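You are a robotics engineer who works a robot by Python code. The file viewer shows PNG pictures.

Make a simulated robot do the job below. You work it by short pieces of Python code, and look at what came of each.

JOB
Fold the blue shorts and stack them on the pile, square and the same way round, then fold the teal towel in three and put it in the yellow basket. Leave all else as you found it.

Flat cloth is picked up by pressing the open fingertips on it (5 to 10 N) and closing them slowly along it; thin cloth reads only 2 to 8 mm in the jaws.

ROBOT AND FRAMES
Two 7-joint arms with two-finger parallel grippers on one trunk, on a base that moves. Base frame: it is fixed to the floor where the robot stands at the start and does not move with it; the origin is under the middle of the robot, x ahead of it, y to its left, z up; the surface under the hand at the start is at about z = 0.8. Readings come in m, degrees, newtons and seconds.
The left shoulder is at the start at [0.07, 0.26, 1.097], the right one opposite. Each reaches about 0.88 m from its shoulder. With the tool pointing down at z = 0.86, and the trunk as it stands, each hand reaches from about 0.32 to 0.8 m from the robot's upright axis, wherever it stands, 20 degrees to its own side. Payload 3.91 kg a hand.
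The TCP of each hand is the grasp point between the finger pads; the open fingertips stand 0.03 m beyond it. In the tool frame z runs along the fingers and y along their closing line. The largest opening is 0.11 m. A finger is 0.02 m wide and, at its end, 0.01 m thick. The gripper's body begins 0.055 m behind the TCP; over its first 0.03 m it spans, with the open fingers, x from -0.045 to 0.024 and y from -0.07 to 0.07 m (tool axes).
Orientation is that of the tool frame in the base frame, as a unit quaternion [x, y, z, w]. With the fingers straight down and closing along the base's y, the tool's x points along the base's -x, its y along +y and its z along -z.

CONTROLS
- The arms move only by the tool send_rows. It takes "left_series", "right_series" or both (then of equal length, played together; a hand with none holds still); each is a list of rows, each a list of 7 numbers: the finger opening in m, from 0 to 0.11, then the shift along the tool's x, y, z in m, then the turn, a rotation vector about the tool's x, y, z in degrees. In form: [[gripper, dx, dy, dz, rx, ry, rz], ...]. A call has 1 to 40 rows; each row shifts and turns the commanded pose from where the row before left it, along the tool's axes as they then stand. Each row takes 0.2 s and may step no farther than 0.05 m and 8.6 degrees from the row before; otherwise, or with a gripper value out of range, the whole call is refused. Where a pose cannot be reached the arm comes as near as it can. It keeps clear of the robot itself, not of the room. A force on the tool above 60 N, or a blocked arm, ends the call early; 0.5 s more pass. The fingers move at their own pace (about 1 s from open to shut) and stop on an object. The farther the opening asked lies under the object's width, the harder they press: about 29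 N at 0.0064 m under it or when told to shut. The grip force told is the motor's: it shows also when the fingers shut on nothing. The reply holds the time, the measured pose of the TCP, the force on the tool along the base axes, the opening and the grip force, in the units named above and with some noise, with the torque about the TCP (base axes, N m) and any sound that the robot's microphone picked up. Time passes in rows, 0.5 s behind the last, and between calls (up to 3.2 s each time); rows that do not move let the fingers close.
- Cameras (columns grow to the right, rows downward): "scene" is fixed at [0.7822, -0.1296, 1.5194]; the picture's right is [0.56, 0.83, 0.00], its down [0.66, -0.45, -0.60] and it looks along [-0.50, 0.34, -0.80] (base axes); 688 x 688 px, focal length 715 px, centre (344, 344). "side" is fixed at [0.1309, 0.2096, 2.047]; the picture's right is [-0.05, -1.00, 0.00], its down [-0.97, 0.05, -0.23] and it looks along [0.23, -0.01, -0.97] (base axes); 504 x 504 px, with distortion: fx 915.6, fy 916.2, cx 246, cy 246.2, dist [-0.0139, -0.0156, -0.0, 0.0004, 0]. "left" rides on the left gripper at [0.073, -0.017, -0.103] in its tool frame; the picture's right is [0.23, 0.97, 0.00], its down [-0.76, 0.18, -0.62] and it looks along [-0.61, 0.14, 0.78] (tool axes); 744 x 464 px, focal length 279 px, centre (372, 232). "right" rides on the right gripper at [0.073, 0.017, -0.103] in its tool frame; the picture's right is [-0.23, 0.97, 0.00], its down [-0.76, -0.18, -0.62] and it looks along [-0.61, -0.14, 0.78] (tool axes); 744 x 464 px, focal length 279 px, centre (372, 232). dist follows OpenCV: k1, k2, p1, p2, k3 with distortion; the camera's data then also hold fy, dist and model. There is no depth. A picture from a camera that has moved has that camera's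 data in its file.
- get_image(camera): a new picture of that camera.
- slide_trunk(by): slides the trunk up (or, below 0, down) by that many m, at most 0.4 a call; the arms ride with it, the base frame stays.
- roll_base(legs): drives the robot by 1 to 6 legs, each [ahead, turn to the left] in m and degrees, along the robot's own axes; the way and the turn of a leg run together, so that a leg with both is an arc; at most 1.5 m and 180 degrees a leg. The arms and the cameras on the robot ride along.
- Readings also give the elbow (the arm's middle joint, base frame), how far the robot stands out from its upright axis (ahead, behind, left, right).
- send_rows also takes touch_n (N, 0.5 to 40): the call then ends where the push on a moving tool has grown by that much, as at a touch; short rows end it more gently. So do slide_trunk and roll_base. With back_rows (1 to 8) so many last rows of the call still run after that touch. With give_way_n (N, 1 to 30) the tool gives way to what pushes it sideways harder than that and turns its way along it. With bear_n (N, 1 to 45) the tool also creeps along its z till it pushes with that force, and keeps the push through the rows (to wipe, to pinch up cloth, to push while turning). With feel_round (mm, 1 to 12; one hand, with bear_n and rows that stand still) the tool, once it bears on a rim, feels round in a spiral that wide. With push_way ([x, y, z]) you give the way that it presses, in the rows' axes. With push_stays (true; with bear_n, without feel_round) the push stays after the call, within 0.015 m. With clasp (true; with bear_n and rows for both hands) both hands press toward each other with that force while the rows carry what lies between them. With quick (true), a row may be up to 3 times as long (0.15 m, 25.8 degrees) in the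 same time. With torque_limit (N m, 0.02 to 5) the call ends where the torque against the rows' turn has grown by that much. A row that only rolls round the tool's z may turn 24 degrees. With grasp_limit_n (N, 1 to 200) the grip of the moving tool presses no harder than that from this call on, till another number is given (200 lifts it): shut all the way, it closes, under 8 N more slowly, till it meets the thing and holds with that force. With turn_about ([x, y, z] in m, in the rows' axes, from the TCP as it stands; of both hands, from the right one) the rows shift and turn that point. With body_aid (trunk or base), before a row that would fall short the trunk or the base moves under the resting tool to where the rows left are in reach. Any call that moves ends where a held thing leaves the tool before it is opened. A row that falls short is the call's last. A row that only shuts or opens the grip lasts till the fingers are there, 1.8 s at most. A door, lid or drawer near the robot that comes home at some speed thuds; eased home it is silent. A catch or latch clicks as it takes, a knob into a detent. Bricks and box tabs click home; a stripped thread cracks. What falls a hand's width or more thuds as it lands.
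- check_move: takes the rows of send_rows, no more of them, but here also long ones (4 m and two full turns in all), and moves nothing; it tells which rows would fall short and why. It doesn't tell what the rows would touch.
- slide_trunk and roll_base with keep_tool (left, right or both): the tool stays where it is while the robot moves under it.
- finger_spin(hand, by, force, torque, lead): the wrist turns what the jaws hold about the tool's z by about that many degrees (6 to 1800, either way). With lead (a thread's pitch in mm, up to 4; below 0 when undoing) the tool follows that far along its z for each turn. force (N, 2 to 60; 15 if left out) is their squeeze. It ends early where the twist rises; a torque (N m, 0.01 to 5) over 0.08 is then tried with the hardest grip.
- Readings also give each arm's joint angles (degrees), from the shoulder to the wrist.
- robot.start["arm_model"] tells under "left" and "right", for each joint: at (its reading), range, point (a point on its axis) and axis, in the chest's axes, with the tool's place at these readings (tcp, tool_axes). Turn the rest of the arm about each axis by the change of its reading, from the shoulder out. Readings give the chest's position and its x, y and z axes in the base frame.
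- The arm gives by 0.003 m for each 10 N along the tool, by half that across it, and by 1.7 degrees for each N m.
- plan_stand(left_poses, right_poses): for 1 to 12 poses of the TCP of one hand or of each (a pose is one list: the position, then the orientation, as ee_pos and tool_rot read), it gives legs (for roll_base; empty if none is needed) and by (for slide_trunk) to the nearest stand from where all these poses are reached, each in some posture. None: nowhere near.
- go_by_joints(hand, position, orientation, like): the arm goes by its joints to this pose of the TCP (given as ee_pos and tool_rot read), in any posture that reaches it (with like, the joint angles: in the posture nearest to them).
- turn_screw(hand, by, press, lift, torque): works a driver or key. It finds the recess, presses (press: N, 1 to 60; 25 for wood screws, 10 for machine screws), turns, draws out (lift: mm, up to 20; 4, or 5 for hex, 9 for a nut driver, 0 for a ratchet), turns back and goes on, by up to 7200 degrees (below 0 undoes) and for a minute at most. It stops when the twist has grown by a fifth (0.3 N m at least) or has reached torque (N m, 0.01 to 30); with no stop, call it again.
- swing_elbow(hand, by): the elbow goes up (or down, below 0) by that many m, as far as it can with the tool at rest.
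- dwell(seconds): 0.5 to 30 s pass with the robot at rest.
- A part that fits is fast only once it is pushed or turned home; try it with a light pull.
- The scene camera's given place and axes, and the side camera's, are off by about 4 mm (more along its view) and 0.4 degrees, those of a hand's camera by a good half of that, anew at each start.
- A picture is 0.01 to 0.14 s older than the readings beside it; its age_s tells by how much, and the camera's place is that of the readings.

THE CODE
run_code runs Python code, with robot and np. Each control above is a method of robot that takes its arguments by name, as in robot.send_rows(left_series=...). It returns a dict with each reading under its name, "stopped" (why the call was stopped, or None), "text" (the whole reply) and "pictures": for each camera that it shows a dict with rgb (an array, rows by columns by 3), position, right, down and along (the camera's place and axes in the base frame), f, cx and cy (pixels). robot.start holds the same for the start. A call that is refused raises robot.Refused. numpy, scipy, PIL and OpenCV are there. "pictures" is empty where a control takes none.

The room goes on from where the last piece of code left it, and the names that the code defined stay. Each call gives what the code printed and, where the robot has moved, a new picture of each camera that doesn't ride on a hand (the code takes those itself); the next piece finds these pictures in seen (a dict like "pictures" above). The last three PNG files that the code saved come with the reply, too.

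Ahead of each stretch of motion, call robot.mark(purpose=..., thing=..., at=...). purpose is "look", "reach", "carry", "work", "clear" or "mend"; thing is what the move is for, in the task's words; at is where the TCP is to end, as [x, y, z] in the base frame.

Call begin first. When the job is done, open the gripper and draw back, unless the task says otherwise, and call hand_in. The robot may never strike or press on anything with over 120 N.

Request:
begin()

```text
The code runs in /workdir/runs/start0.
clock: 0.0
left_ee_pos: [0.4007, 0.4909, 1.0469]
left_tool_rot: [-0.001, 1.0, 0.0, 0.0]
left_ft_force: [0.0, 0.0, 0.0]
left_wrist_torque: [0.0, 0.0, 0.0]
left_width: 0.1099
left_grip_force: 0.1
left_joint angles: [-11.5, 135.6, 9.2, 112.3, -64.1, 37.9, 130.1]
left_elbow: [0.154, 0.522, 1.36]
right_ee_pos: [0.314, 0.0434, 1.0643]
right_tool_rot: [0.001, 1.0, 0.0, 0.0]
right_ft_force: [0.0, 0.0, 0.0]
right_wrist_torque: [0.0, 0.0, 0.0]
right_width: 0.1099
right_grip_force: 0.2
right_joint angles: [134.4, -3.5, -87.3, 113.7, -68.1, 39.5, -143.7]
right_elbow: [0.337, -0.206, 1.361]
trunk travel left (down, up): [-0.607, 0.333]
robot x, y, heading: [0.0009, 0.0018, -0.1]
stands out: [0.45, 0.28, 0.6, 0.32]
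chest position: [0.0002, 0.0002, 1.0974]
chest axes: [[1.0, 0.0, -0.0001], [0.0, 1.0, -0.0002], [0.0001, 0.0002, 1.0]]
at 0 s; pictures: scene, side
```

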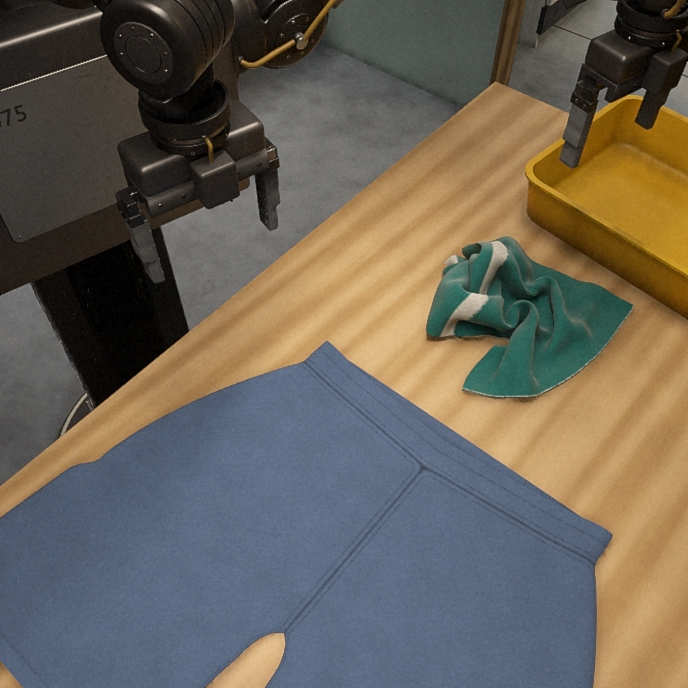

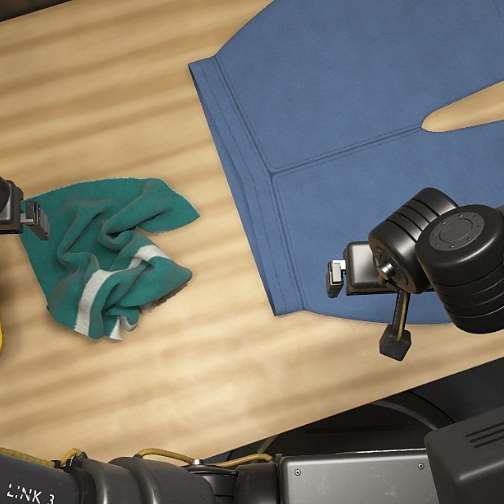

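```python
from PIL import Image
import numpy as np
def save(p,name,scale=1):
    im=Image.fromarray(np.asarray(p['rgb']).astype(np.uint8))
    if scale!=1: im=im.resize((int(im.width*scale),int(im.height*scale)),Image.LANCZOS)
    im.save(name)
P={}
for c in ['left','right','scene','side']:
    r=robot.get_image(camera=c)
    P[c]=r['pictures'][c]
    print(c,{k:v for k,v in P[c].items() if k!='rgb'})
save(P['left'],'l.png',1.5); save(P['right'],'r.png',1.5)
print(robot.start.keys())
print(robot.start['arm_model'])
print(r)
```

```text
left {'position': array([0.3273, 0.4736, 1.1495]), 'right': array([-2.292e-01,  9.734e-01,  3.000e-04]), 'down': array([0.7617, 0.1791, 0.6226]), 'along': array([ 0.6059,  0.143 , -0.7825]), 'f': 279.4, 'cx': 372.0, 'cy': 232.0, 'age_s': 0.127}
right {'position': array([0.2414, 0.0603, 1.1669]), 'right': array([ 0.2281,  0.9736, -0.0013]), 'down': array([ 0.7618, -0.1776,  0.623 ]), 'along': array([ 0.6063, -0.143 , -0.7823]), 'f': 279.4, 'cx': 372.0, 'cy': 232.0, 'age_s': 0.118}
scene {'position': array([ 0.7822, -0.1296,  1.5194]), 'right': array([0.5616, 0.8274, 0.    ]), 'down': array([ 0.6605, -0.4483, -0.6023]), 'along': array([-0.4983,  0.3382, -0.7983]), 'f': 715.4, 'cx': 344.0, 'cy': 344.0, 'age_s': 0.126}
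side {'position': array([0.1309, 0.2096, 2.047 ]), 'right': array([-0.0521, -0.9986,  0.    ]), 'down': array([-0.9714,  0.0507, -0.2319]), 'along': array([ 0.2316, -0.0121, -0.9727]), 'f': 915.6, 'cx': 246.0, 'cy': 246.2, 'fy': 916.2, 'dist': array([-0.0139, -0.0156, -0.    ,  0.0004,  0.    ]), 'model': 'radial', 'age_s': 0.123}
dict_keys(['stopped', 'text', 'clock', 'left_ee_pos', 'left_tool_rot', 'left_ft_force', 'left_wrist_torque', 'left_width', 'left_grip_force', 'left_joint angles', 'left_elbow', 'right_ee_pos', 'right_tool_rot', 'right_ft_force', 'right_wrist_torque', 'right_width', 'right_grip_force', 'right_joint angles', 'right_elbow', 'trunk travel left (down, up)', 'robot x, y, heading', 'stands out', 'chest position', 'chest axes', 'pictures', 'arm_model'])
{'left': {'at': [-11.47, 135.56, 9.21, 112.33, -64.07, 37.9, 130.09], 'range': [[-66.0, 170.0], [-23.0, 147.0], [-147.0, 147.0], [2.0, 144.0], [-84.0, 84.0], [-115.0, 115.0], [-172.0, 172.0]], 'point': [[0.0699, 0.1875, 0.0001], [0.0699, 0.2599, 0.0001], [0.086, 0.3394, 0.0796], [0.1543, 0.5212, 0.2623], [0.3699, 0.4537, 0.2011], [0.4005, 0.4903, 0.1399], [0.4005, 0.4903, 0.0849]], 'axis': [[0.0, -1.0, -0.0002], [0.98, 0.0, -0.1988], [-0.1419, -0.7, -0.6999], [0.0195, 0.705, -0.709], [-0.5073, -0.6041, -0.6146], [-0.7663, 0.6425, 0.0011], [0.0005, -0.001, 1.0]], 'slides': [False, False, False, False, False, False, False], 'tcp': [0.4004, 0.4905, -0.0501], 'tool_axes': [[-1.0, -0.0019, 0.0005], [-0.0019, 1.0, 0.001], [-0.0005, 0.001, -1.0]]}, 'right': {'at': [134.41, -3.48, -87.3, 113.69, -68.05, 39.52, -143.71], 'range': [[-66.0, 170.0], [-23.0, 147.0], [-147.0, 147.0], [2.0, 144.0], [-84.0, 84.0], [-115.0, 115.0], [-172.0, 172.0]], 'point': [[0.0699, -0.188, 0.0], [0.0699, -0.2604, 0.0], [0.1508, -0.2535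, 0.0793], [0.3373, -0.2066, 0.2641], [0.2739, 0.0138, 0.2169], [0.3137, 0.043, 0.1571], [0.3137, 0.0429, 0.1021]], 'axis': [[0.0, -1.0, -0.0002], [0.6999, 0.0002, -0.7143], [0.713, 0.0606, 0.6986], [-0.697, -0.0472, 0.7155], [0.6222, 0.4561, 0.6363], [-0.5911, 0.8066, -0.0002], [0.0001, -0.0002, -1.0]], 'slides': [False, False, False, False, False, False, False], 'tcp': [0.3137, 0.0429, -0.0329], 'tool_axes': [[-1.0, 0.001, -0.0001], [0.001, 1.0, -0.0002], [0.0001, -0.0002, -1.0]]}}
{'stopped': None, 'text': 'taken', 'taken': '', 'pictures': {'side': {'position': array([0.1309, 0.2096, 2.047 ]), 'right': array([-0.0521, -0.9986,  0.    ]), 'down': array([-0.9714,  0.0507, -0.2319]), 'along': array([ 0.2316, -0.0121, -0.9727]), 'f': 915.6, 'cx': 246.0, 'cy': 246.2, 'fy': 916.2, 'dist': array([-0.0139, -0.0156, -0.    ,  0.0004,  0.    ]), 'model': 'radial', 'age_s': 0.123, 'rgb': array([[[ 58,  48,  36],
        [ 59,  47,  36],
        [ 60,  48,  37],
        ...,
        [ 78,  98, 126],
        [ 77,  96, 125],
        [ 75,  96, 125]],

       [[ 57,  46,  35],
        [ 58,  45,  34],
        [ 59,  47,  35],
        ...,
        [ 79,  99, 127],
        [ 77,  96, 125],
        [ 79,  99, 127]],

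       [[ 54,  42,  32],
        [ 56,  44,  34],
        [ 58,  45,  35],
        ...,
        [ 77,  97, 124],
        [ 78,  96, 124],
        [ 79,  99, 127]],

       ...,

       [[ 53,  50,  52],
        [ 51,  50,  51],
        [ 51,  50,  51],
        ...,
        [ 38,  36,  35],
        [ 36,  34,  33],
        [ 34,  34,  33]],

       [[ 51,  49,  51],
        [ 49,  48,  49],
        [ 50,  49,  50],
        ...,
        [ 36,  35,  34],
        [ 37,  36,  35],
        [ 36,  37,  36]],

       [[ 50,  48,  50],
        [ 48,  46,  47],
        [ 50,  48,  49],
        ...,
        [ 36,  35,  34],
        [ 38,  38,  36],
        [ 37,  36,  35]]], shape=(504, 504, 3), dtype=uint8)}}}
at 0 s; pictures: l.png, r.png
```

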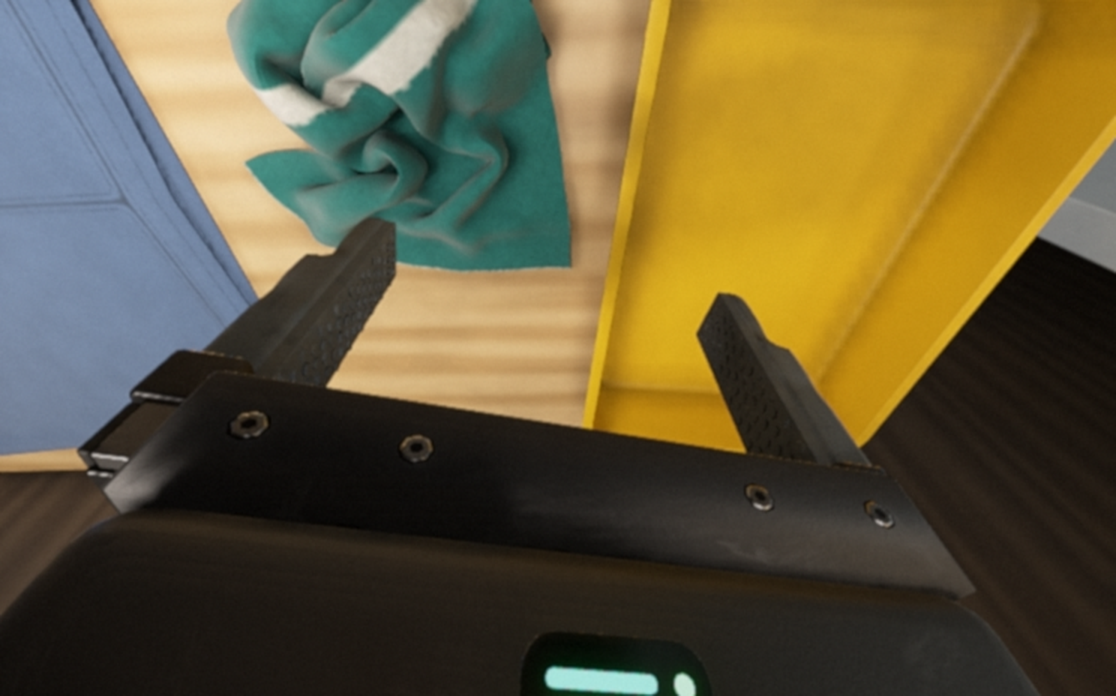

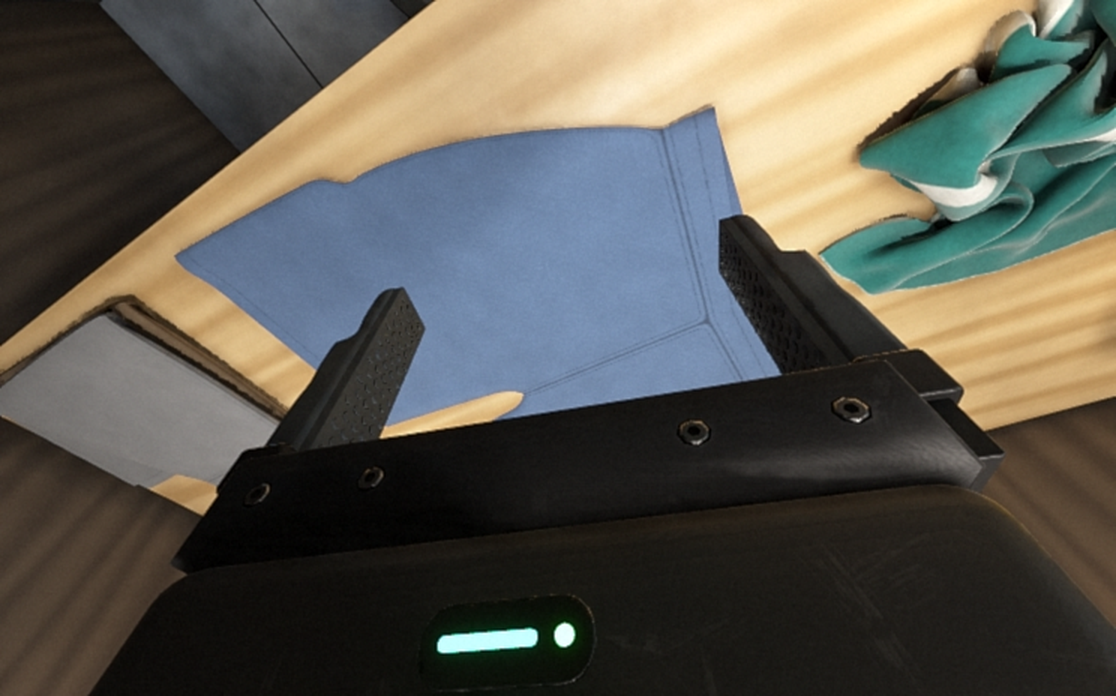

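```python
import cv2
def proj(p,X):
    X=np.asarray(X,float); d=X-p['position']
    z=d@p['along']; x=(d@p['right'])/z; y=(d@p['down'])/z
    if 'dist' in p:
        k1,k2,p1,p2,k3=p['dist']; r2=x*x+y*y; f=1+k1*r2+k2*r2*r2+k3*r2**3
        x,y=x*f+2*p1*x*y+p2*(r2+2*x*x), y*f+p1*(r2+2*y*y)+2*p2*x*y
    return np.stack([p['f']*x+p['cx'],p.get('fy',p['f'])*y+p['cy']],-1),z
def ray(p,u,v):
    x=(u-p['cx'])/p['f']; y=(v-p['cy'])/p.get('fy',p['f'])
    if 'dist' in p:
        q=cv2.undistortPoints(np.array([[[x,y]]],float),np.eye(3),np.array(p['dist'],float))[0,0]; x,y=q
    d=p['along']+x*p['right']+y*p['down']; return d/np.linalg.norm(d)
def bp(p,u,v,z=0.8):
    d=ray(p,u,v); t=(z-p['position'][2])/d[2]; return p['position']+t*d
def tri(obs):
    A=np.zeros((3,3));b=np.zeros(3)
    for p,u,v in obs:
        d=ray(p,u,v); M=np.eye(3)-np.outer(d,d); A+=M; b+=M@p['position']
    X=np.linalg.solve(A,b)
    return X,[np.round(proj(p,X)[0]-[u,v],1) for p,u,v in obs]
def ortho(p,z=0.8,xr=(0.0,1.0),yr=(-0.8,0.8),s=800,grid=0.1):
    # up = +x, left = +y
    H=int((xr[1]-xr[0])*s);W=int((yr[1]-yr[0])*s)
    xs=xr[1]-(np.arange(H)+.5)/s; ys=yr[1]-(np.arange(W)+.5)/s
    X=np.stack(np.broadcast_arrays(xs[:,None],ys[None,:],z),-1)
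    uv,d=proj(p,X); uv[d<0.02]=-10
    im=cv2.remap(np.ascontiguousarray(p['rgb']),uv[...,0].astype(np.float32),uv[...,1].astype(np.float32),cv2.INTER_CUBIC)
    if grid:
        ov=im.copy()
        for x in np.arange(np.ceil(xr[0]/grid-1e-6)*grid,xr[1],grid):
            r=int((xr[1]-x)*s); cv2.line(ov,(0,r),(W,r),(255,255,255),1); cv2.putText(im,'%.2f'%x,(2,r-2),0,0.4,(255,0,0),1);cv2.putText(ov,'%.2f'%x,(2,r-2),0,0.4,(255,0,0),1)
        for y in np.arange(np.ceil(yr[0]/grid-1e-6)*grid,yr[1],grid):
            c=int((yr[1]-y)*s); cv2.line(ov,(c,0),(c,H),(255,255,255),1); cv2.putText(im,'%.2f'%y,(c+2,12),0,0.4,(255,0,0),1);cv2.putText(ov,'%.2f'%y,(c+2,12),0,0.4,(255,0,0),1)
        im=cv2.addWeighted(im,0.7,ov,0.3,0)
    return im
def sv(im,n): Image.fromarray(im).save(n)
print(tri([(P['scene'],327,341),(P['side'],275,316),(P['right'],714/1.5,105/1.5)]))
print(tri([(P['scene'],612,536),(P['side'],189,64)]))
print(tri([(P['scene'],284,634),(P['side'],421,125),(P['right'],524/1.5,394/1.5)]))
print(tri([(P['scene'],421,468),(P['side'],273,173),(P['right'],708/1.5,321/1.5),(P['left'],124/1.5,202/1.5)]))
for c in ['scene','side','right']:
    sv(ortho(P[c],yr=(-0.9,0.8),xr=(0,1.1)),f'o_{c}.png')
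```

```text
(array([0.32250634, 0.15946671, 0.8077495 ]), [array([ 1.8, -0.7]), array([0.3, 2.5]), array([-1.8,  3.2])])
(array([0.70134216, 0.26191732, 0.80991043]), [array([1.6, 0. ]), array([0.8, 0.7])])
(array([ 0.59200045, -0.06772697,  0.7970143 ]), [array([2.5, 1.1]), array([-0.5,  2.4]), array([-1.1,  1.2])])
(array([0.52732403, 0.15169759, 0.80281179]), [array([ 3.7, -0.5]), array([-0.9,  3.2]), array([-2.9,  2.2]), array([-0.4, -0.4])])
at 0 s; pictures: o_scene.png, o_side.png, o_right.png
```

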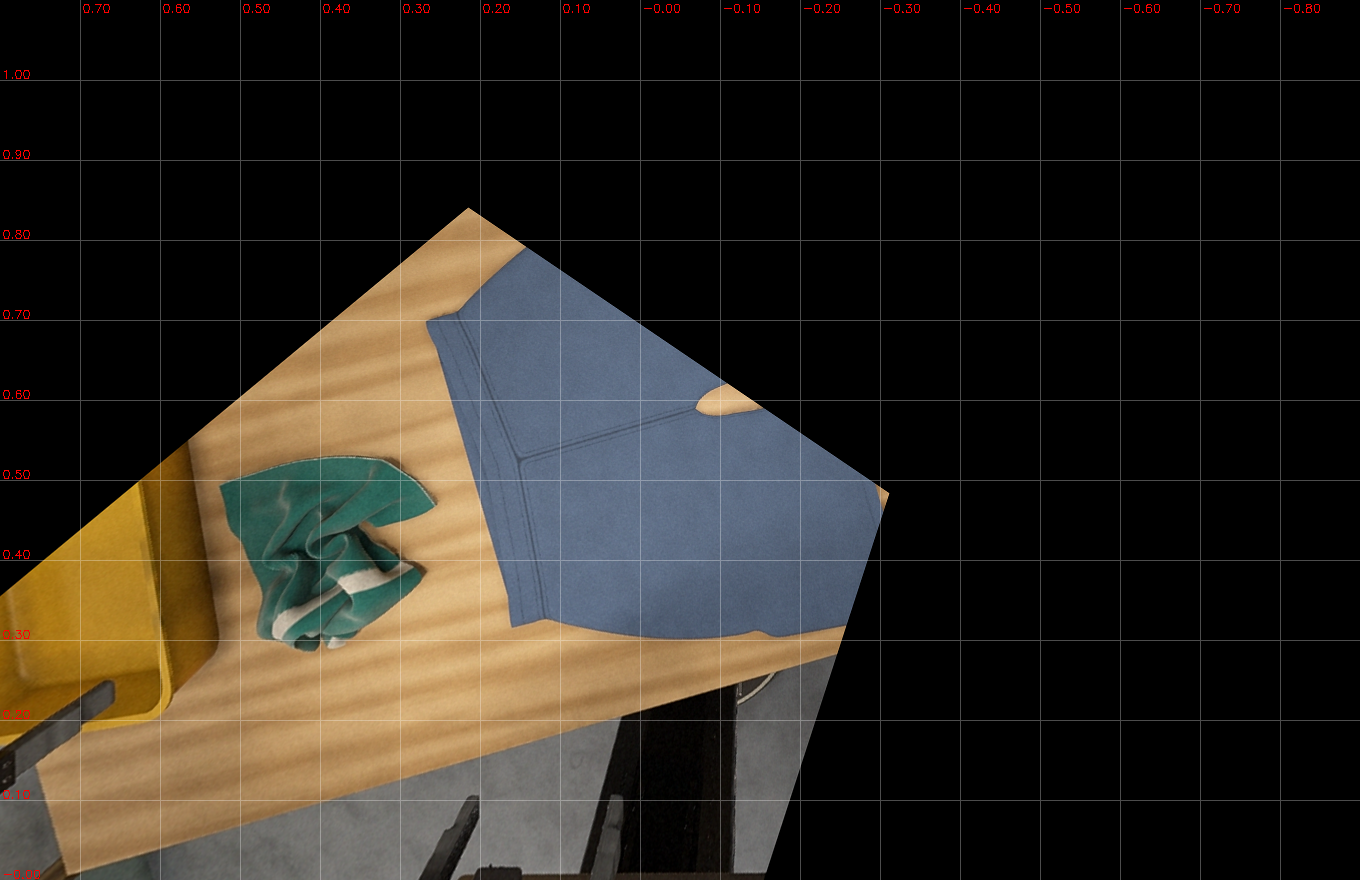

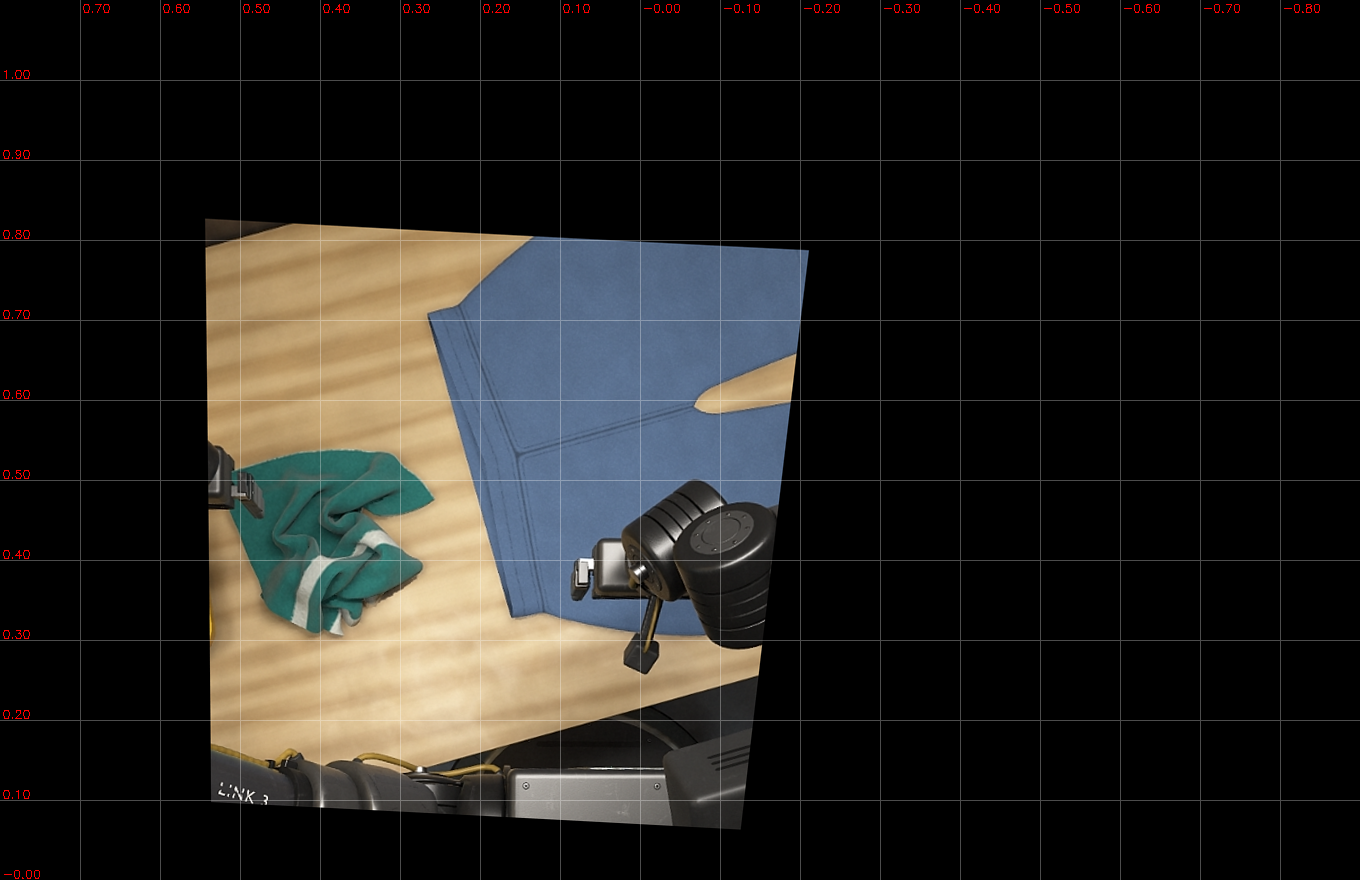

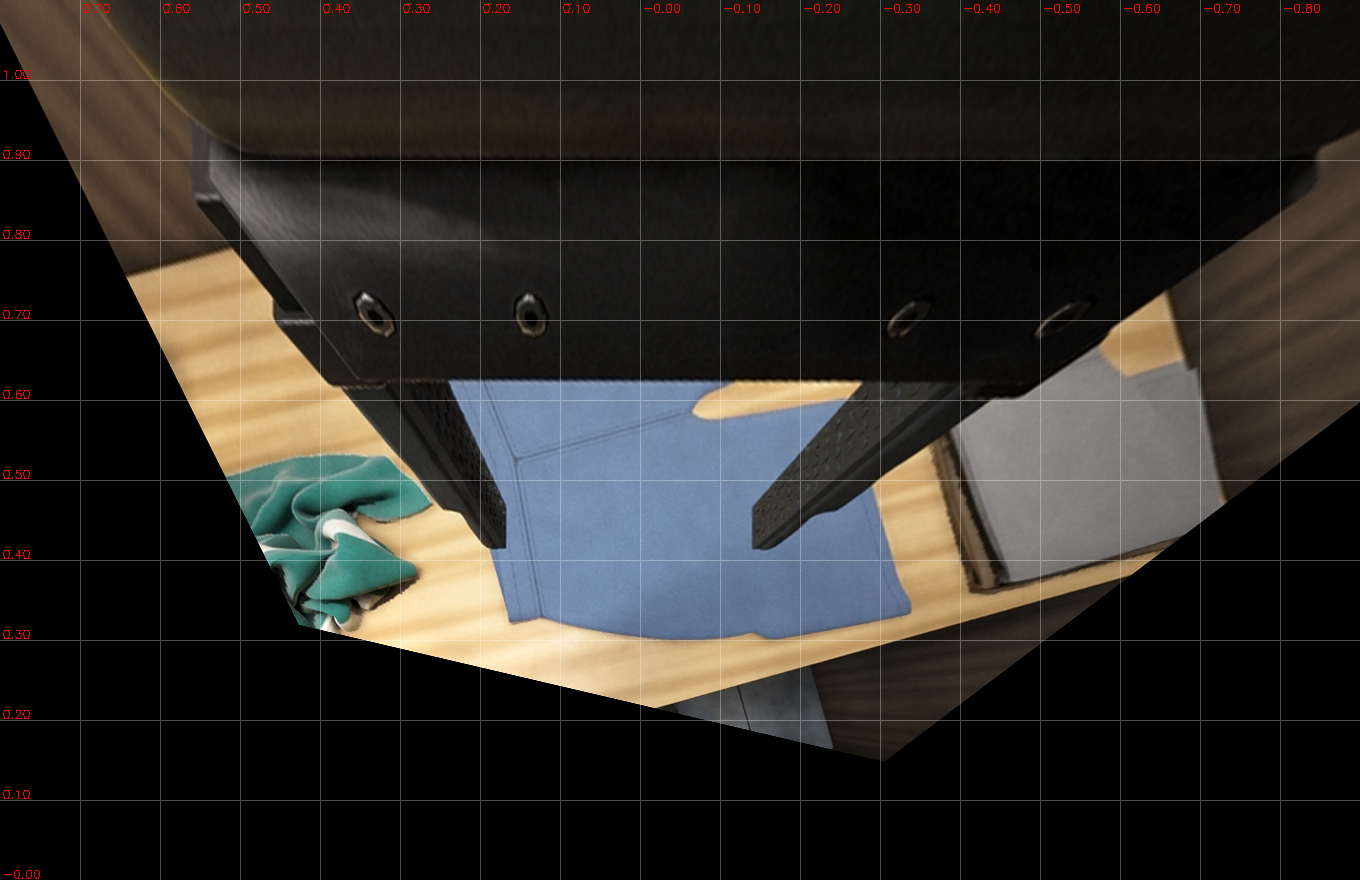

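```python
def crop(p,box,s,n):
    im=Image.fromarray(p['rgb']).crop(box); im=im.resize((int(im.width*s),int(im.height*s)),Image.BICUBIC); im.save(n)
crop(P['right'],(0,150,260,360),4.5,'a.png')
crop(P['side'],(0,150,230,360),4.5,'b.png')
crop(P['scene'],(400,210,660,420),4.5,'c.png')
```

```text
at 0 s; pictures: a.png, b.png, c.png
```

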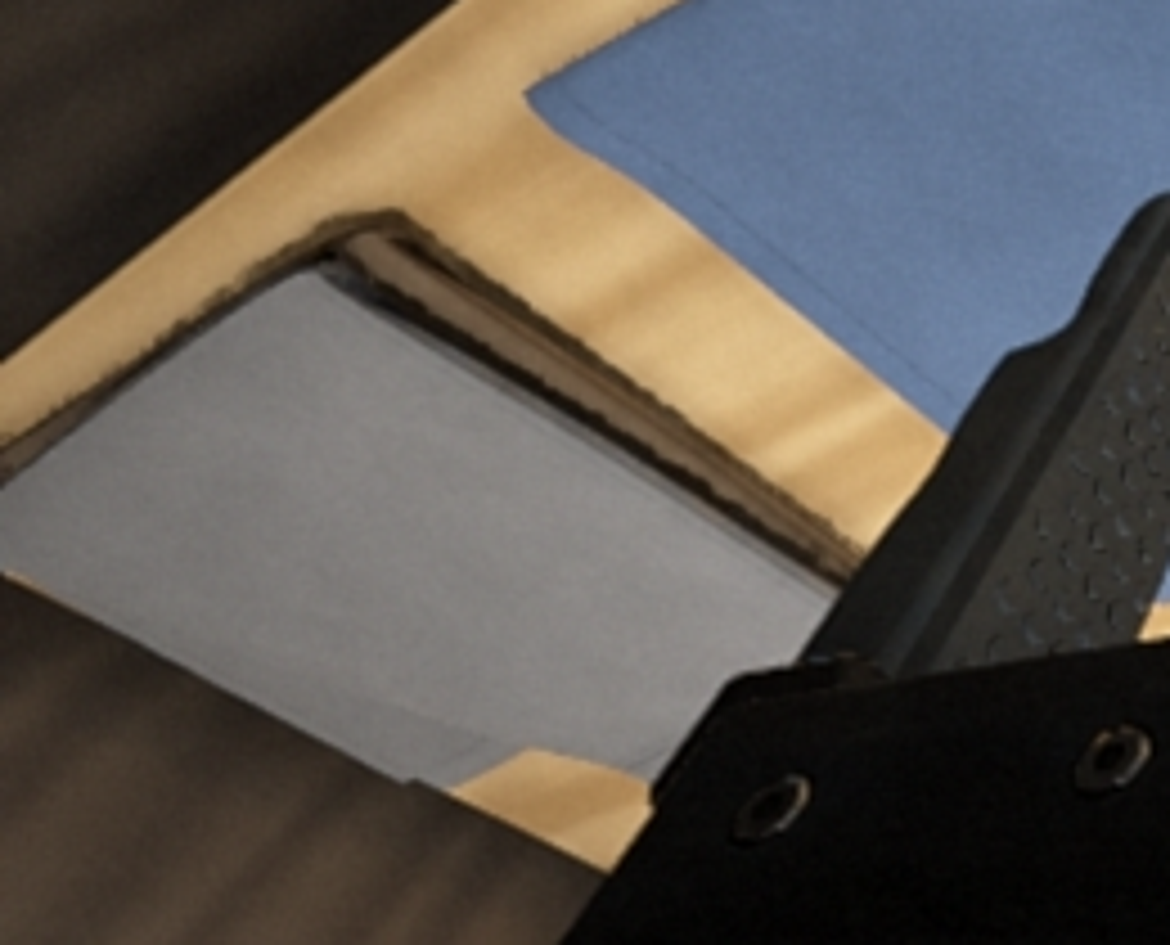

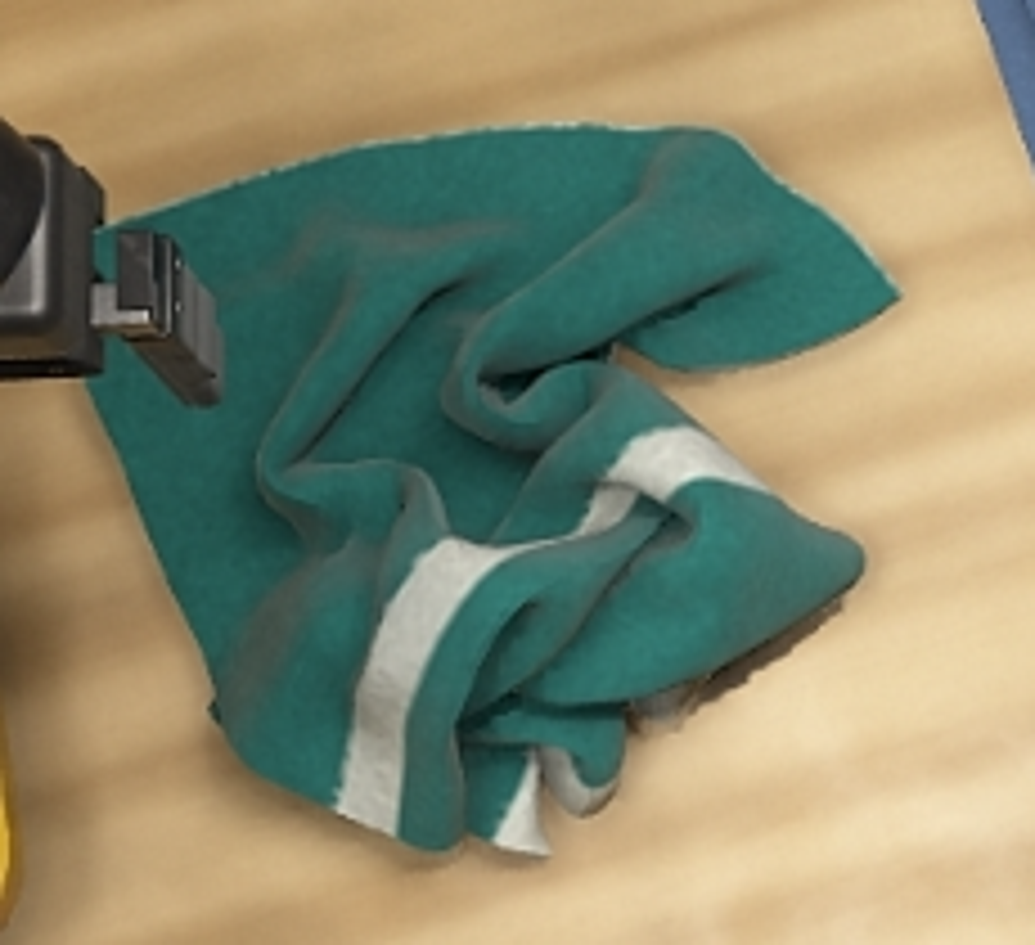

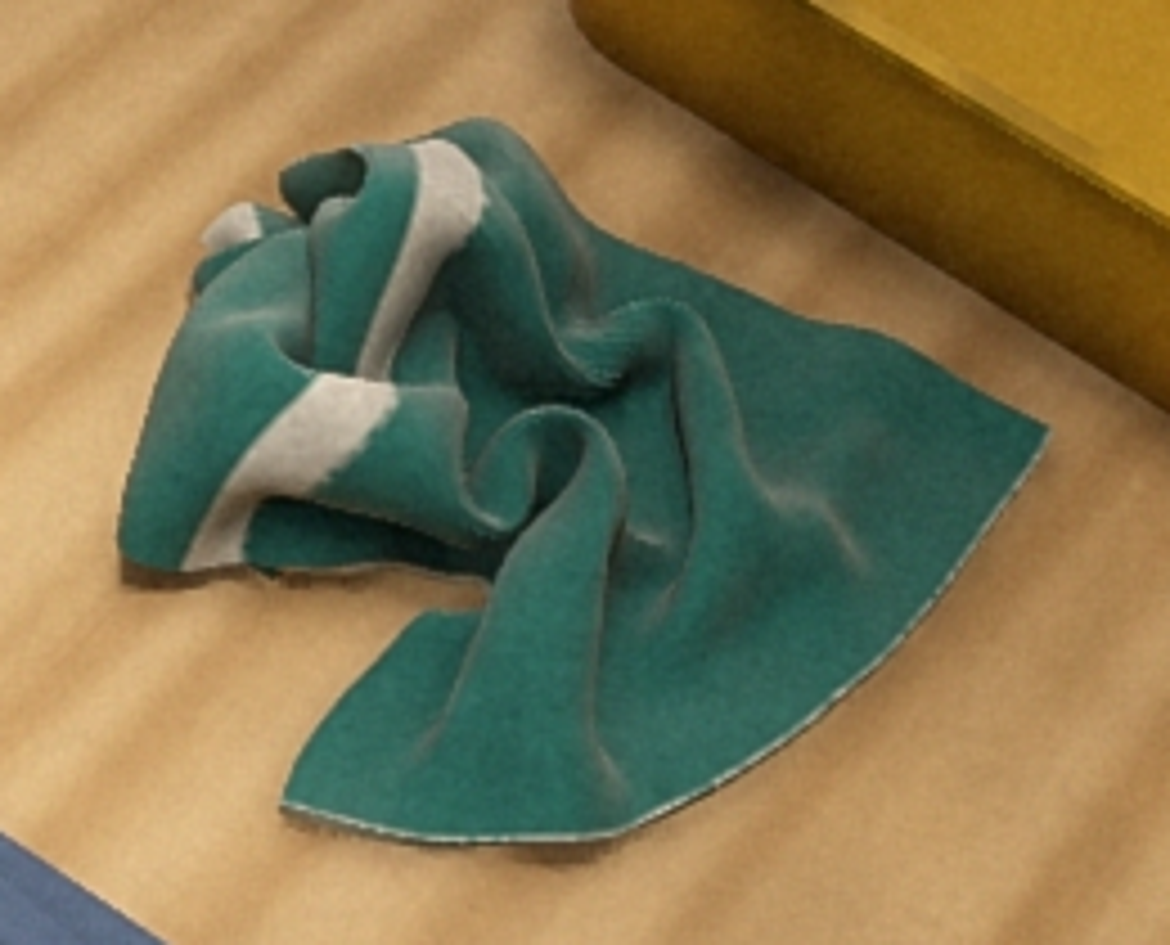

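```python
from scipy.spatial.transform import Rotation as Ro, Slerp
from scipy.optimize import least_squares
# table edge
E=[bp(P['scene'],0,485),bp(P['scene'],496,82),bp(P['side'],238,449),bp(P['side'],503,369),bp(P['right'],436/1.5,0),bp(P['right'],0,344/1.5)]
print(np.round(E,3))
for a,b in [(0,1),(2,3),(4,5)]:
    d=E[a]-E[b]; print(np.degrees(np.arctan(-d[0]/d[1])))
TH=np.radians(15.7)
eu=np.array([np.sin(TH),-np.cos(TH),0]); ev=np.array([np.cos(TH),np.sin(TH),0]); ez=np.array([0,0,1.])
def W(u,v,z): return u*eu+v*ev+z*ez
def T(X): X=np.asarray(X); return np.array([X@eu,X@ev,X[2]])
print([np.round(T(e),3) for e in E])
def RT(yaw=0,tf=0,tr=0):
    # fingers down, closing along u at yaw 0; yaw ccw; tf: fingers point away(+v); tr: fingers point to +u
    R0=np.stack([-ev,-eu,-ez],1)
    t=Ro.from_rotvec(np.radians(tf)*eu-np.radians(tr)*ev)
    return (t*Ro.from_rotvec(np.radians(yaw)*ez)*Ro.from_matrix(R0))
print(RT(0,20,0).as_matrix()[:,2]@ev,RT(0,0,20).as_matrix()[:,2]@eu, RT(-15.7).as_quat())
def pose(u,v,z,**k): return list(W(u,v,z))+list(RT(**k).as_quat())
for v in [0.75,0.8,0.85,0.9,0.95]:
    try:
        r=robot.plan_stand(left_poses=[pose(-0.05,0.73,0.83)],right_poses=[pose(0.39,v,0.83)])
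        print(v,r['text'])
    except Exception as e: print(v,e)
```

```text
[[ 0.282 -0.246  0.8  ]
 [ 0.009  0.715  0.8  ]
 [ 0.151  0.219  0.8  ]
 [ 0.238 -0.146  0.8  ]
 [ 0.215 -0.018  0.8  ]
 [ 0.379 -0.61   0.8  ]]
15.836622103381636
13.417256662529462
15.482373786085365
[array([0.313, 0.205, 0.8  ]), array([-0.686,  0.202,  0.8  ]), array([-0.17 ,  0.205,  0.8  ]), array([0.205, 0.19 , 0.8  ]), array([0.076, 0.202, 0.8  ]), array([0.69, 0.2 , 0.8 ])]
0.3420201433256688 0.3420201433256689 [2.77555756e-17 1.00000000e+00 0.00000000e+00 0.00000000e+00]
0.75 legs: [[0.15, 0.0], [0.0, 15.0]]
by: 0.0
0.8 legs: [[0.225, 0.0], [0.0, 15.0]]
by: 0.0
0.85 legs: [[0.225, 0.0], [0.0, 30.0]]
by: 0.0
0.9 legs: [[0.225, 0.0], [0.0, 30.0]]
by: 0.0
0.95 legs: [[0.225, 0.0], [0.0, 30.0]]
by: 0.0
at 0 s; pictures: scene, side
```

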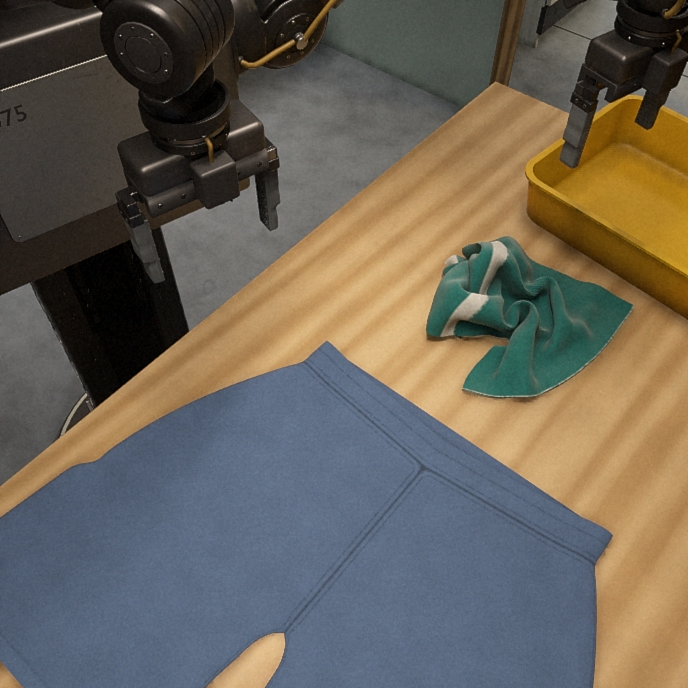

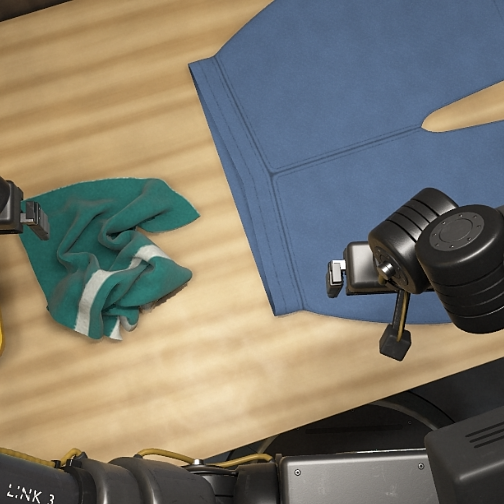

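```python
im=P['scene']['rgb'][0:480,0:400].astype(float)/255
im=np.clip(im**0.45,0,1)*255
Image.fromarray(im.astype(np.uint8)).resize((1000,1200),Image.BICUBIC).save('a.png')
im=P['side']['rgb'][330:504,150:504].astype(float)/255
im=np.clip(im**0.5,0,1)*255
Image.fromarray(im.astype(np.uint8)).resize((354*3,174*3),Image.BICUBIC).save('b.png')
def bpx(p,u,v,x):
    d=ray(p,u,v); t=(x-p['position'][0])/d[0]; return p['position']+t*d
for uv in [(0,292),(130,240),(0,88),(100,52)]: print(uv,bpx(P['scene'],*uv,0.135))
for x in [-0.1,-0.05,0,0.05,0.1]:
    print(x,[np.round(bpx(P['scene'],*uv,x),3) for uv in [(188,335),(163,232),(95,405),(33,283)]])
```

```text
(0, 292) [ 0.135      -0.15106072  0.92122149]
(130, 240) [0.135      0.00273119 0.91598322]
(0, 88) [ 0.135      -0.06468978  1.14399435]
(100, 52) [0.135      0.03160712 1.14672858]
-0.1 [array([-0.1  ,  0.1  ,  0.411]), array([-0.1  ,  0.106,  0.684]), array([-0.1  , -0.113,  0.344]), array([-0.1  , -0.111,  0.694])]
-0.05 [array([-0.05 ,  0.087,  0.473]), array([-0.05 ,  0.093,  0.732]), array([-0.05 , -0.114,  0.41 ]), array([-0.05 , -0.112,  0.741])]
0 [array([0.   , 0.074, 0.536]), array([0.   , 0.08 , 0.779]), array([ 0.   , -0.115,  0.477]), array([ 0.   , -0.113,  0.788])]
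0.05 [array([0.05 , 0.061, 0.599]), array([0.05 , 0.066, 0.826]), array([ 0.05 , -0.116,  0.543]), array([ 0.05 , -0.114,  0.835])]
0.1 [array([0.1  , 0.048, 0.662]), array([0.1  , 0.053, 0.874]), array([ 0.1  , -0.117,  0.61 ]), array([ 0.1  , -0.115,  0.881])]
at 0 s; pictures: a.png, b.png
```

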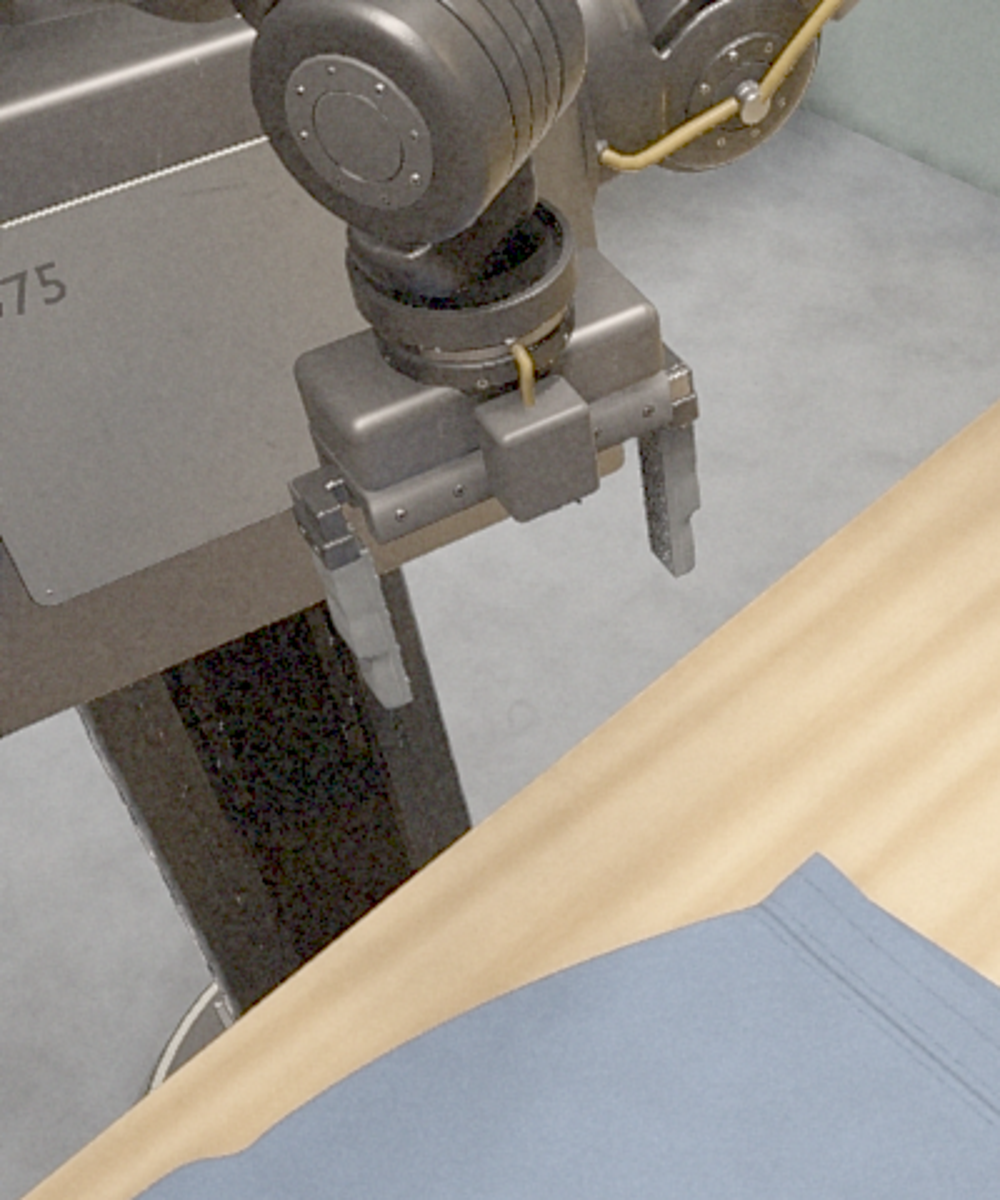

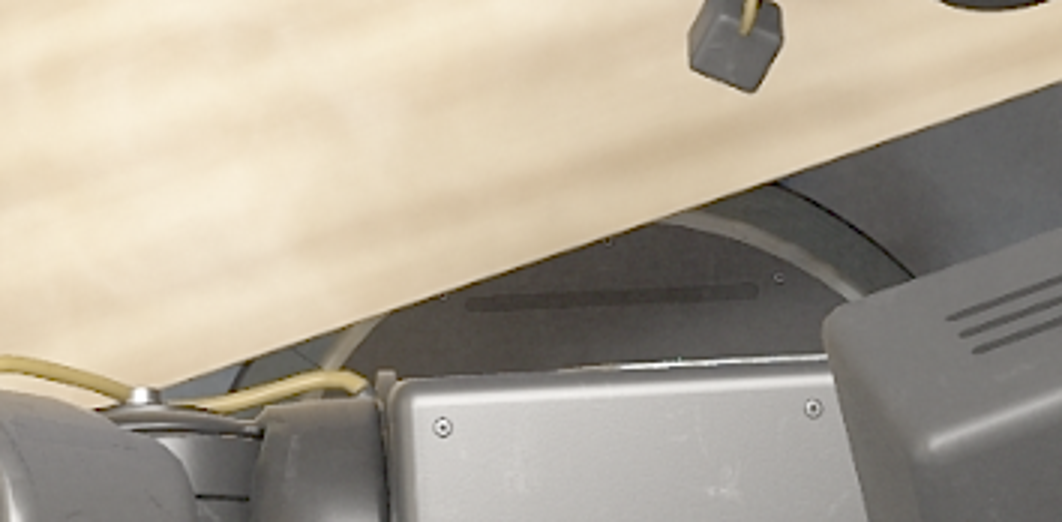

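```python
AM=robot.start['arm_model']
def fk(h,q,full=False):
    m=AM[h]; R=np.eye(3); t=np.zeros(3); pts=[]
    for i in range(7):
        a=np.array(m['axis'][i]);a=a/np.linalg.norm(a);p=np.array(m['point'][i])
        pts.append(R@p+t)
        Ri=cv2.Rodrigues(a*np.radians(q[i]-m['at'][i]))[0]
        t=R@(p-Ri@p)+t; R=R@Ri
    P_=R@np.array(m['tcp'])+t; Rt=R@np.array(m['tool_axes']).T
    return (P_,Rt,np.array(pts)) if full else (P_,Rt)
def ik(h,p,R,q0=None,w=0.002):
    m=AM[h]; rg=np.array(m['range']); q0=np.array(m['at'] if q0 is None else q0,float)
    q0=np.clip(q0,rg[:,0]+2.1,rg[:,1]-2.1)
    def f(q):
        a,b=fk(h,q); return np.r_[(a-p)*100,cv2.Rodrigues(b@R.T)[0].ravel()*30,(q-q0)*w]
    s=least_squares(f,q0,bounds=(rg[:,0]+2,rg[:,1]-2),max_nfev=60)
    e=f(s.x); return s.x,np.linalg.norm(e[:3])*10,np.linalg.norm(e[3:6])/30*57.3
def chest(stand,pw,Rw,zc=1.097):
    u,v,hd=stand  # hd relative to table normal
    Rb=Ro.from_rotvec([0,0,TH+np.radians(hd)]).as_matrix()
    return Rb.T@(pw-W(u,v,zc)),Rb.T@Rw
def reach(h,stand,u,v,z,zc=1.097,q0=None,**k):
    p,R=chest(stand,W(u,v,z),RT(**k).as_matrix(),zc)
    q,ep,er=ik(h,p,R,q0); return np.round(q),round(ep,1),round(er,1)
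for tf in [-30,-15,0,15,30]:
  for u in [0.1,0.26,0.39]:
    ok=[v for v in np.arange(0.1,0.95,0.025) if reach('right',(0,0,0),u,v,0.83,tf=tf)[1]<2]
    print(tf,u,np.round([min(ok),max(ok)],3))
```

```text
-30 0.1 [0.2 0.4]
Traceback (most recent call last):
  File "code6", line 29, in <module>
    print(tf,u,np.round([min(ok),max(ok)],3))
                         ~~~^^^^
ValueError: min() iterable argument is empty
at 0 s; pictures: none, as the robot has not moved
```

```python
import time
rng=np.random.default_rng(0)
def ikm(h,p,R,n=12,q0=None):
    rg=np.array(AM[h]['range']); best=None
    for i in range(n):
        s=(AM[h]['at'] if q0 is None else q0) if i==0 else rng.uniform(rg[:,0],rg[:,1])
        r=ik(h,p,R,s,w=0.0005)
        if best is None or r[1]+r[2]*3<best[1]+best[2]*3: best=r
        if r[1]<1 and r[2]<0.5: break
    return best
def reachm(h,stand,u,v,z,zc=1.097,q0=None,**k):
    p,R=chest(stand,W(u,v,z),RT(**k).as_matrix(),zc)
    q,ep,er=ikm(h,p,R,q0=q0); return np.round(q),round(ep,1),round(er,1)
t=time.time()
for tf in [-30,0,30]:
  for v in [0.15,0.25,0.4,0.55,0.65,0.7,0.75,0.8]:
    print(tf,v,reachm('right',(0,0,0),0.3,v,0.83,tf=tf))
print(time.time()-t)
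```

```text
-30 0.15 (array([109., -15., 145., 142.,  32.,  14., 164.]), np.float64(60.9), np.float64(7.3))
-30 0.25 (array([119., -20., 145., 141.,  34.,  18., 167.]), np.float64(0.0), np.float64(0.0))
-30 0.4 (array([ 112.,   33., -134.,  109.,  -66.,   36.,  157.]), np.float64(0.0), np.float64(0.0))
-30 0.55 (array([ 103.,   -5.,  143.,   60.,   75.,   60., -132.]), np.float64(0.0), np.float64(0.0))
-30 0.65 (array([  79.,    3.,   -1.,    4.,   -0., -113.,   -4.]), np.float64(7.5), np.float64(0.3))
-30 0.7 (array([  79.,    3.,   -1.,    8.,    0., -113.,   -3.]), np.float64(30.9), np.float64(3.8))
-30 0.75 (array([  78.,    3.,   -1.,   10.,    0., -111.,   -3.]), np.float64(67.3), np.float64(7.9))
-30 0.8 (array([  79.,    3.,   -1.,   10.,    0., -107.,   -3.]), np.float64(102.9), np.float64(12.2))
0 0.15 (array([-58., 145.,  -4., 142., -14., -10., 154.]), np.float64(128.8), np.float64(15.0))
0 0.25 (array([119., -13., 145., 142.,  36.,  -5., 162.]), np.float64(67.3), np.float64(8.0))
0 0.4 (array([  98.,   50., -101.,  131.,  -82.,    1.,  170.]), np.float64(5.3), np.float64(1.0))
0 0.55 (array([121., -10., 145., 109.,  39.,  11., 170.]), np.float64(47.8), np.float64(11.0))
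0 0.65 (array([ 102.,  -14.,  122.,   62.,   69.,   24., -140.]), np.float64(0.0), np.float64(0.0))
0 0.7 (array([  96.,    8., -136.,   30.,  -70.,   41.,  118.]), np.float64(0.0), np.float64(0.0))
0 0.75 (array([ 76.,   1.,  -1.,  16.,  21., -92., -22.]), np.float64(0.0), np.float64(0.0))
0 0.8 (array([ 79.,   3.,   1.,  10.,   0., -86.,  -3.]), np.float64(31.9), np.float64(3.8))
30 0.15 (array([105., 118., 145., 142.,  53., -10.,  22.]), np.float64(139.9), np.float64(15.9))
30 0.25 (array([   1.,  -21.,   38.,  142.,   11., -113.,  -53.]), np.float64(143.1), np.float64(6.0))
30 0.4 (array([-57., 145.,  22., 142., -32., -42., 170.]), np.float64(27.9), np.float64(2.4))
30 0.55 (array([ 81.,  48., -82., 117., -82., -33., 155.]), np.float64(0.0), np.float64(0.0))
30 0.65 (array([  40.,   13.,  -21.,   95.,   59., -108.,  -39.]), np.float64(0.0), np.float64(0.0))
30 0.7 (array([ 101.,   33., -119.,   82.,  -49.,  -11.,  140.]), np.float64(0.0), np.float64(0.0))
30 0.75 (array([ 74.,  27., -57.,  57., -71., -36., 102.]), np.float64(0.0), np.float64(0.0))
30 0.8 (array([  89.,  -10.,  100.,   36.,   57.,   -6., -116.]), np.float64(0.0), np.float64(0.0))
8.753962278366089
at 0 s; pictures: none, as the robot has not moved
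```

```python
from scipy.interpolate import PchipInterpolator, CubicSpline
S=dict(robot.start)
def upd(r):
    for k,v in r.items():
        if k not in('pictures',): S[k]=v
    return r
def cur(h): return np.array(S[h+'_ee_pos'],float),Ro.from_quat(S[h+'_tool_rot'])
def ang(R):
    M=R.as_matrix(); z=M[:,2]
    return dict(tf=round(np.degrees(np.arcsin(z@ev)),1),tr=round(np.degrees(np.arcsin(z@eu)),1),yaw=round(np.degrees(np.arctan2(M[:,0]@eu,-M[:,0]@ev)),1))
def base():
    x,y,hd=S['robot x, y, heading']; t=T([x,y,0]); return (round(t[0],4),round(t[1],4),round(hd-np.degrees(TH),2))
def st(r=None):
    if r is not None: print('stopped:',r.get('stopped'))
    for h in['left','right']:
        p,R=cur(h); print(h,np.round(T(p),4),{k:float(v) for k,v in ang(R).items()},'w',S[h+'_width'],'gf',S[h+'_grip_force'],'F',S[h+'_ft_force'],'q',S[h+'_joint angles'])
    print('base',np.array(base()),'chest z',S['chest position'][2],'t',S['clock'])
GR={'left':0.11,'right':0.11}
def dense(h,wps,start=None,N=400,ts=None):
    p0,R0=cur(h) if start is None else start
    ps=np.array([p0]+[w[0] for w in wps]); Rs=Ro.concatenate([R0]+[w[1] for w in wps]); gs=[GR[h]]+[w[2] for w in wps]
    if ts is None:
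        d=[max(np.linalg.norm(ps[i+1]-ps[i]),(Rs[i].inv()*Rs[i+1]).magnitude()*0.3,1e-3) for i in range(len(ps)-1)]
        ts=np.r_[0,np.cumsum(d)]
    ts=np.array(ts,float)/ts[-1]
    pt=np.array([T(p) for p in ps]); f=PchipInterpolator(ts,pt) if len(ts)>2 else (lambda t: pt[0]+np.outer(t,pt[1]-pt[0]))
    sl=Slerp(ts,Rs)
    return lambda t:(np.array([W(*x) for x in f(t)]),sl(np.clip(t,0,1)),np.interp(t,ts,gs))
def ease(n,a=0.25,b=0.25):
    t=(np.arange(n)+.5)/n; v=np.minimum(1,np.minimum(t/max(a,1e-6)*0.75+0.25,(1-t)/max(b,1e-6)*0.8+0.2)); return np.r_[0,np.cumsum(v)/v.sum()]
def torows(ps,Rs,gs):
    rows=[]
    for i in range(1,len(ps)):
        rows.append([float(np.clip(gs[i],0,0.11))]+list(map(float,Rs[i-1].inv().apply(ps[i]-ps[i-1])))+list(map(float,np.degrees((Rs[i-1].inv()*Rs[i]).as_rotvec()))))
    return rows
def plan(step=0.04,rot=7.5,ts=None,a=0.25,b=0.25,starts={},**hw):
    fs={h:dense(h,w,ts=ts,start=starts.get(h)) for h,w in hw.items()}
    for n in range(1,121):
        out={h:torows(*f(np.clip(ease(n,a,b),0,1))) for h,f in fs.items()}
        if all(np.linalg.norm(r[1:4])<=step and np.linalg.norm(r[4:])<=rot for rs in out.values() for r in rs): break
    return {h+'_series':r for h,r in out.items()}
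def chk(pl):
    r=robot.check_move(**pl); print(len(next(iter(pl.values()))),'rows:',r['text']); return r
def send(pl,**k):
    r=upd(robot.send_rows(**pl,**k))
    for h in GR:
        if h+'_series' in pl: GR[h]=pl[h+'_series'][-1][0]
    return r
def pic(c): return robot.get_image(camera=c)['pictures'][c]
def wp(u,v,z,g,**k): return (W(u,v,z),RT(**k),g)
# virtual hand camera
CAM={}
for h in['left','right']:
    p,R=np.array(robot.start[h+'_ee_pos']),Ro.from_quat(robot.start[h+'_tool_rot'])
    CAM[h]={k:R.inv().apply(P[h][k]-(p if k=='position' else 0)) for k in['position','right','down','along']}
def vcam(h,p,R):
    c={k:R.apply(v)+(p if k=='position' else 0) for k,v in CAM[h].items()}; c.update(f=279.4,cx=372,cy=232); return c
w=wp(0.52,0.29,1.10,0.11,yaw=-25)
c=vcam('right',w[0],w[1]); im=P['right']['rgb'].copy()
pts=proj(c,np.array([W(0.48,0.23,.82),W(0.78,0.23,.82),W(0.78,0.57,.82),W(0.48,0.57,.82)]))[0]
cv2.polylines(im,[pts.astype(np.int32)],True,(255,0,0),2); sv(im,'a.png')
pl=plan(right=[w]); chk(pl); st()
```

```text
15 rows: right hand would fall short: row 9, 10, 11, 12, 13, 14, 15 (row 9: joint 7 at its end (1 is at the shoulder); short by 0.016 m and 0.0 degrees; another posture of the arm reaches the last pose; with body_aid the robot looks for a place from which the rows are in reach)
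left [-0.3642  0.5186  1.0469] {'tf': 0.0, 'tr': 0.0, 'yaw': -15.6} w 0.1099 gf 0.1 F [0.0, 0.0, 0.0] q [-11.5, 135.6, 9.2, 112.3, -64.1, 37.9, 130.1]
right [0.0432 0.314  1.0643] {'tf': 0.0, 'tr': 0.0, 'yaw': -15.8} w 0.1099 gf 0.2 F [0.0, 0.0, 0.0] q [134.4, -3.5, -87.3, 113.7, -68.1, 39.5, -143.7]
base [-1.50e-03  1.40e-03 -1.58e+01] chest z 1.0974 t 0.0
at 0 s; pictures: scene, side, a.png
```

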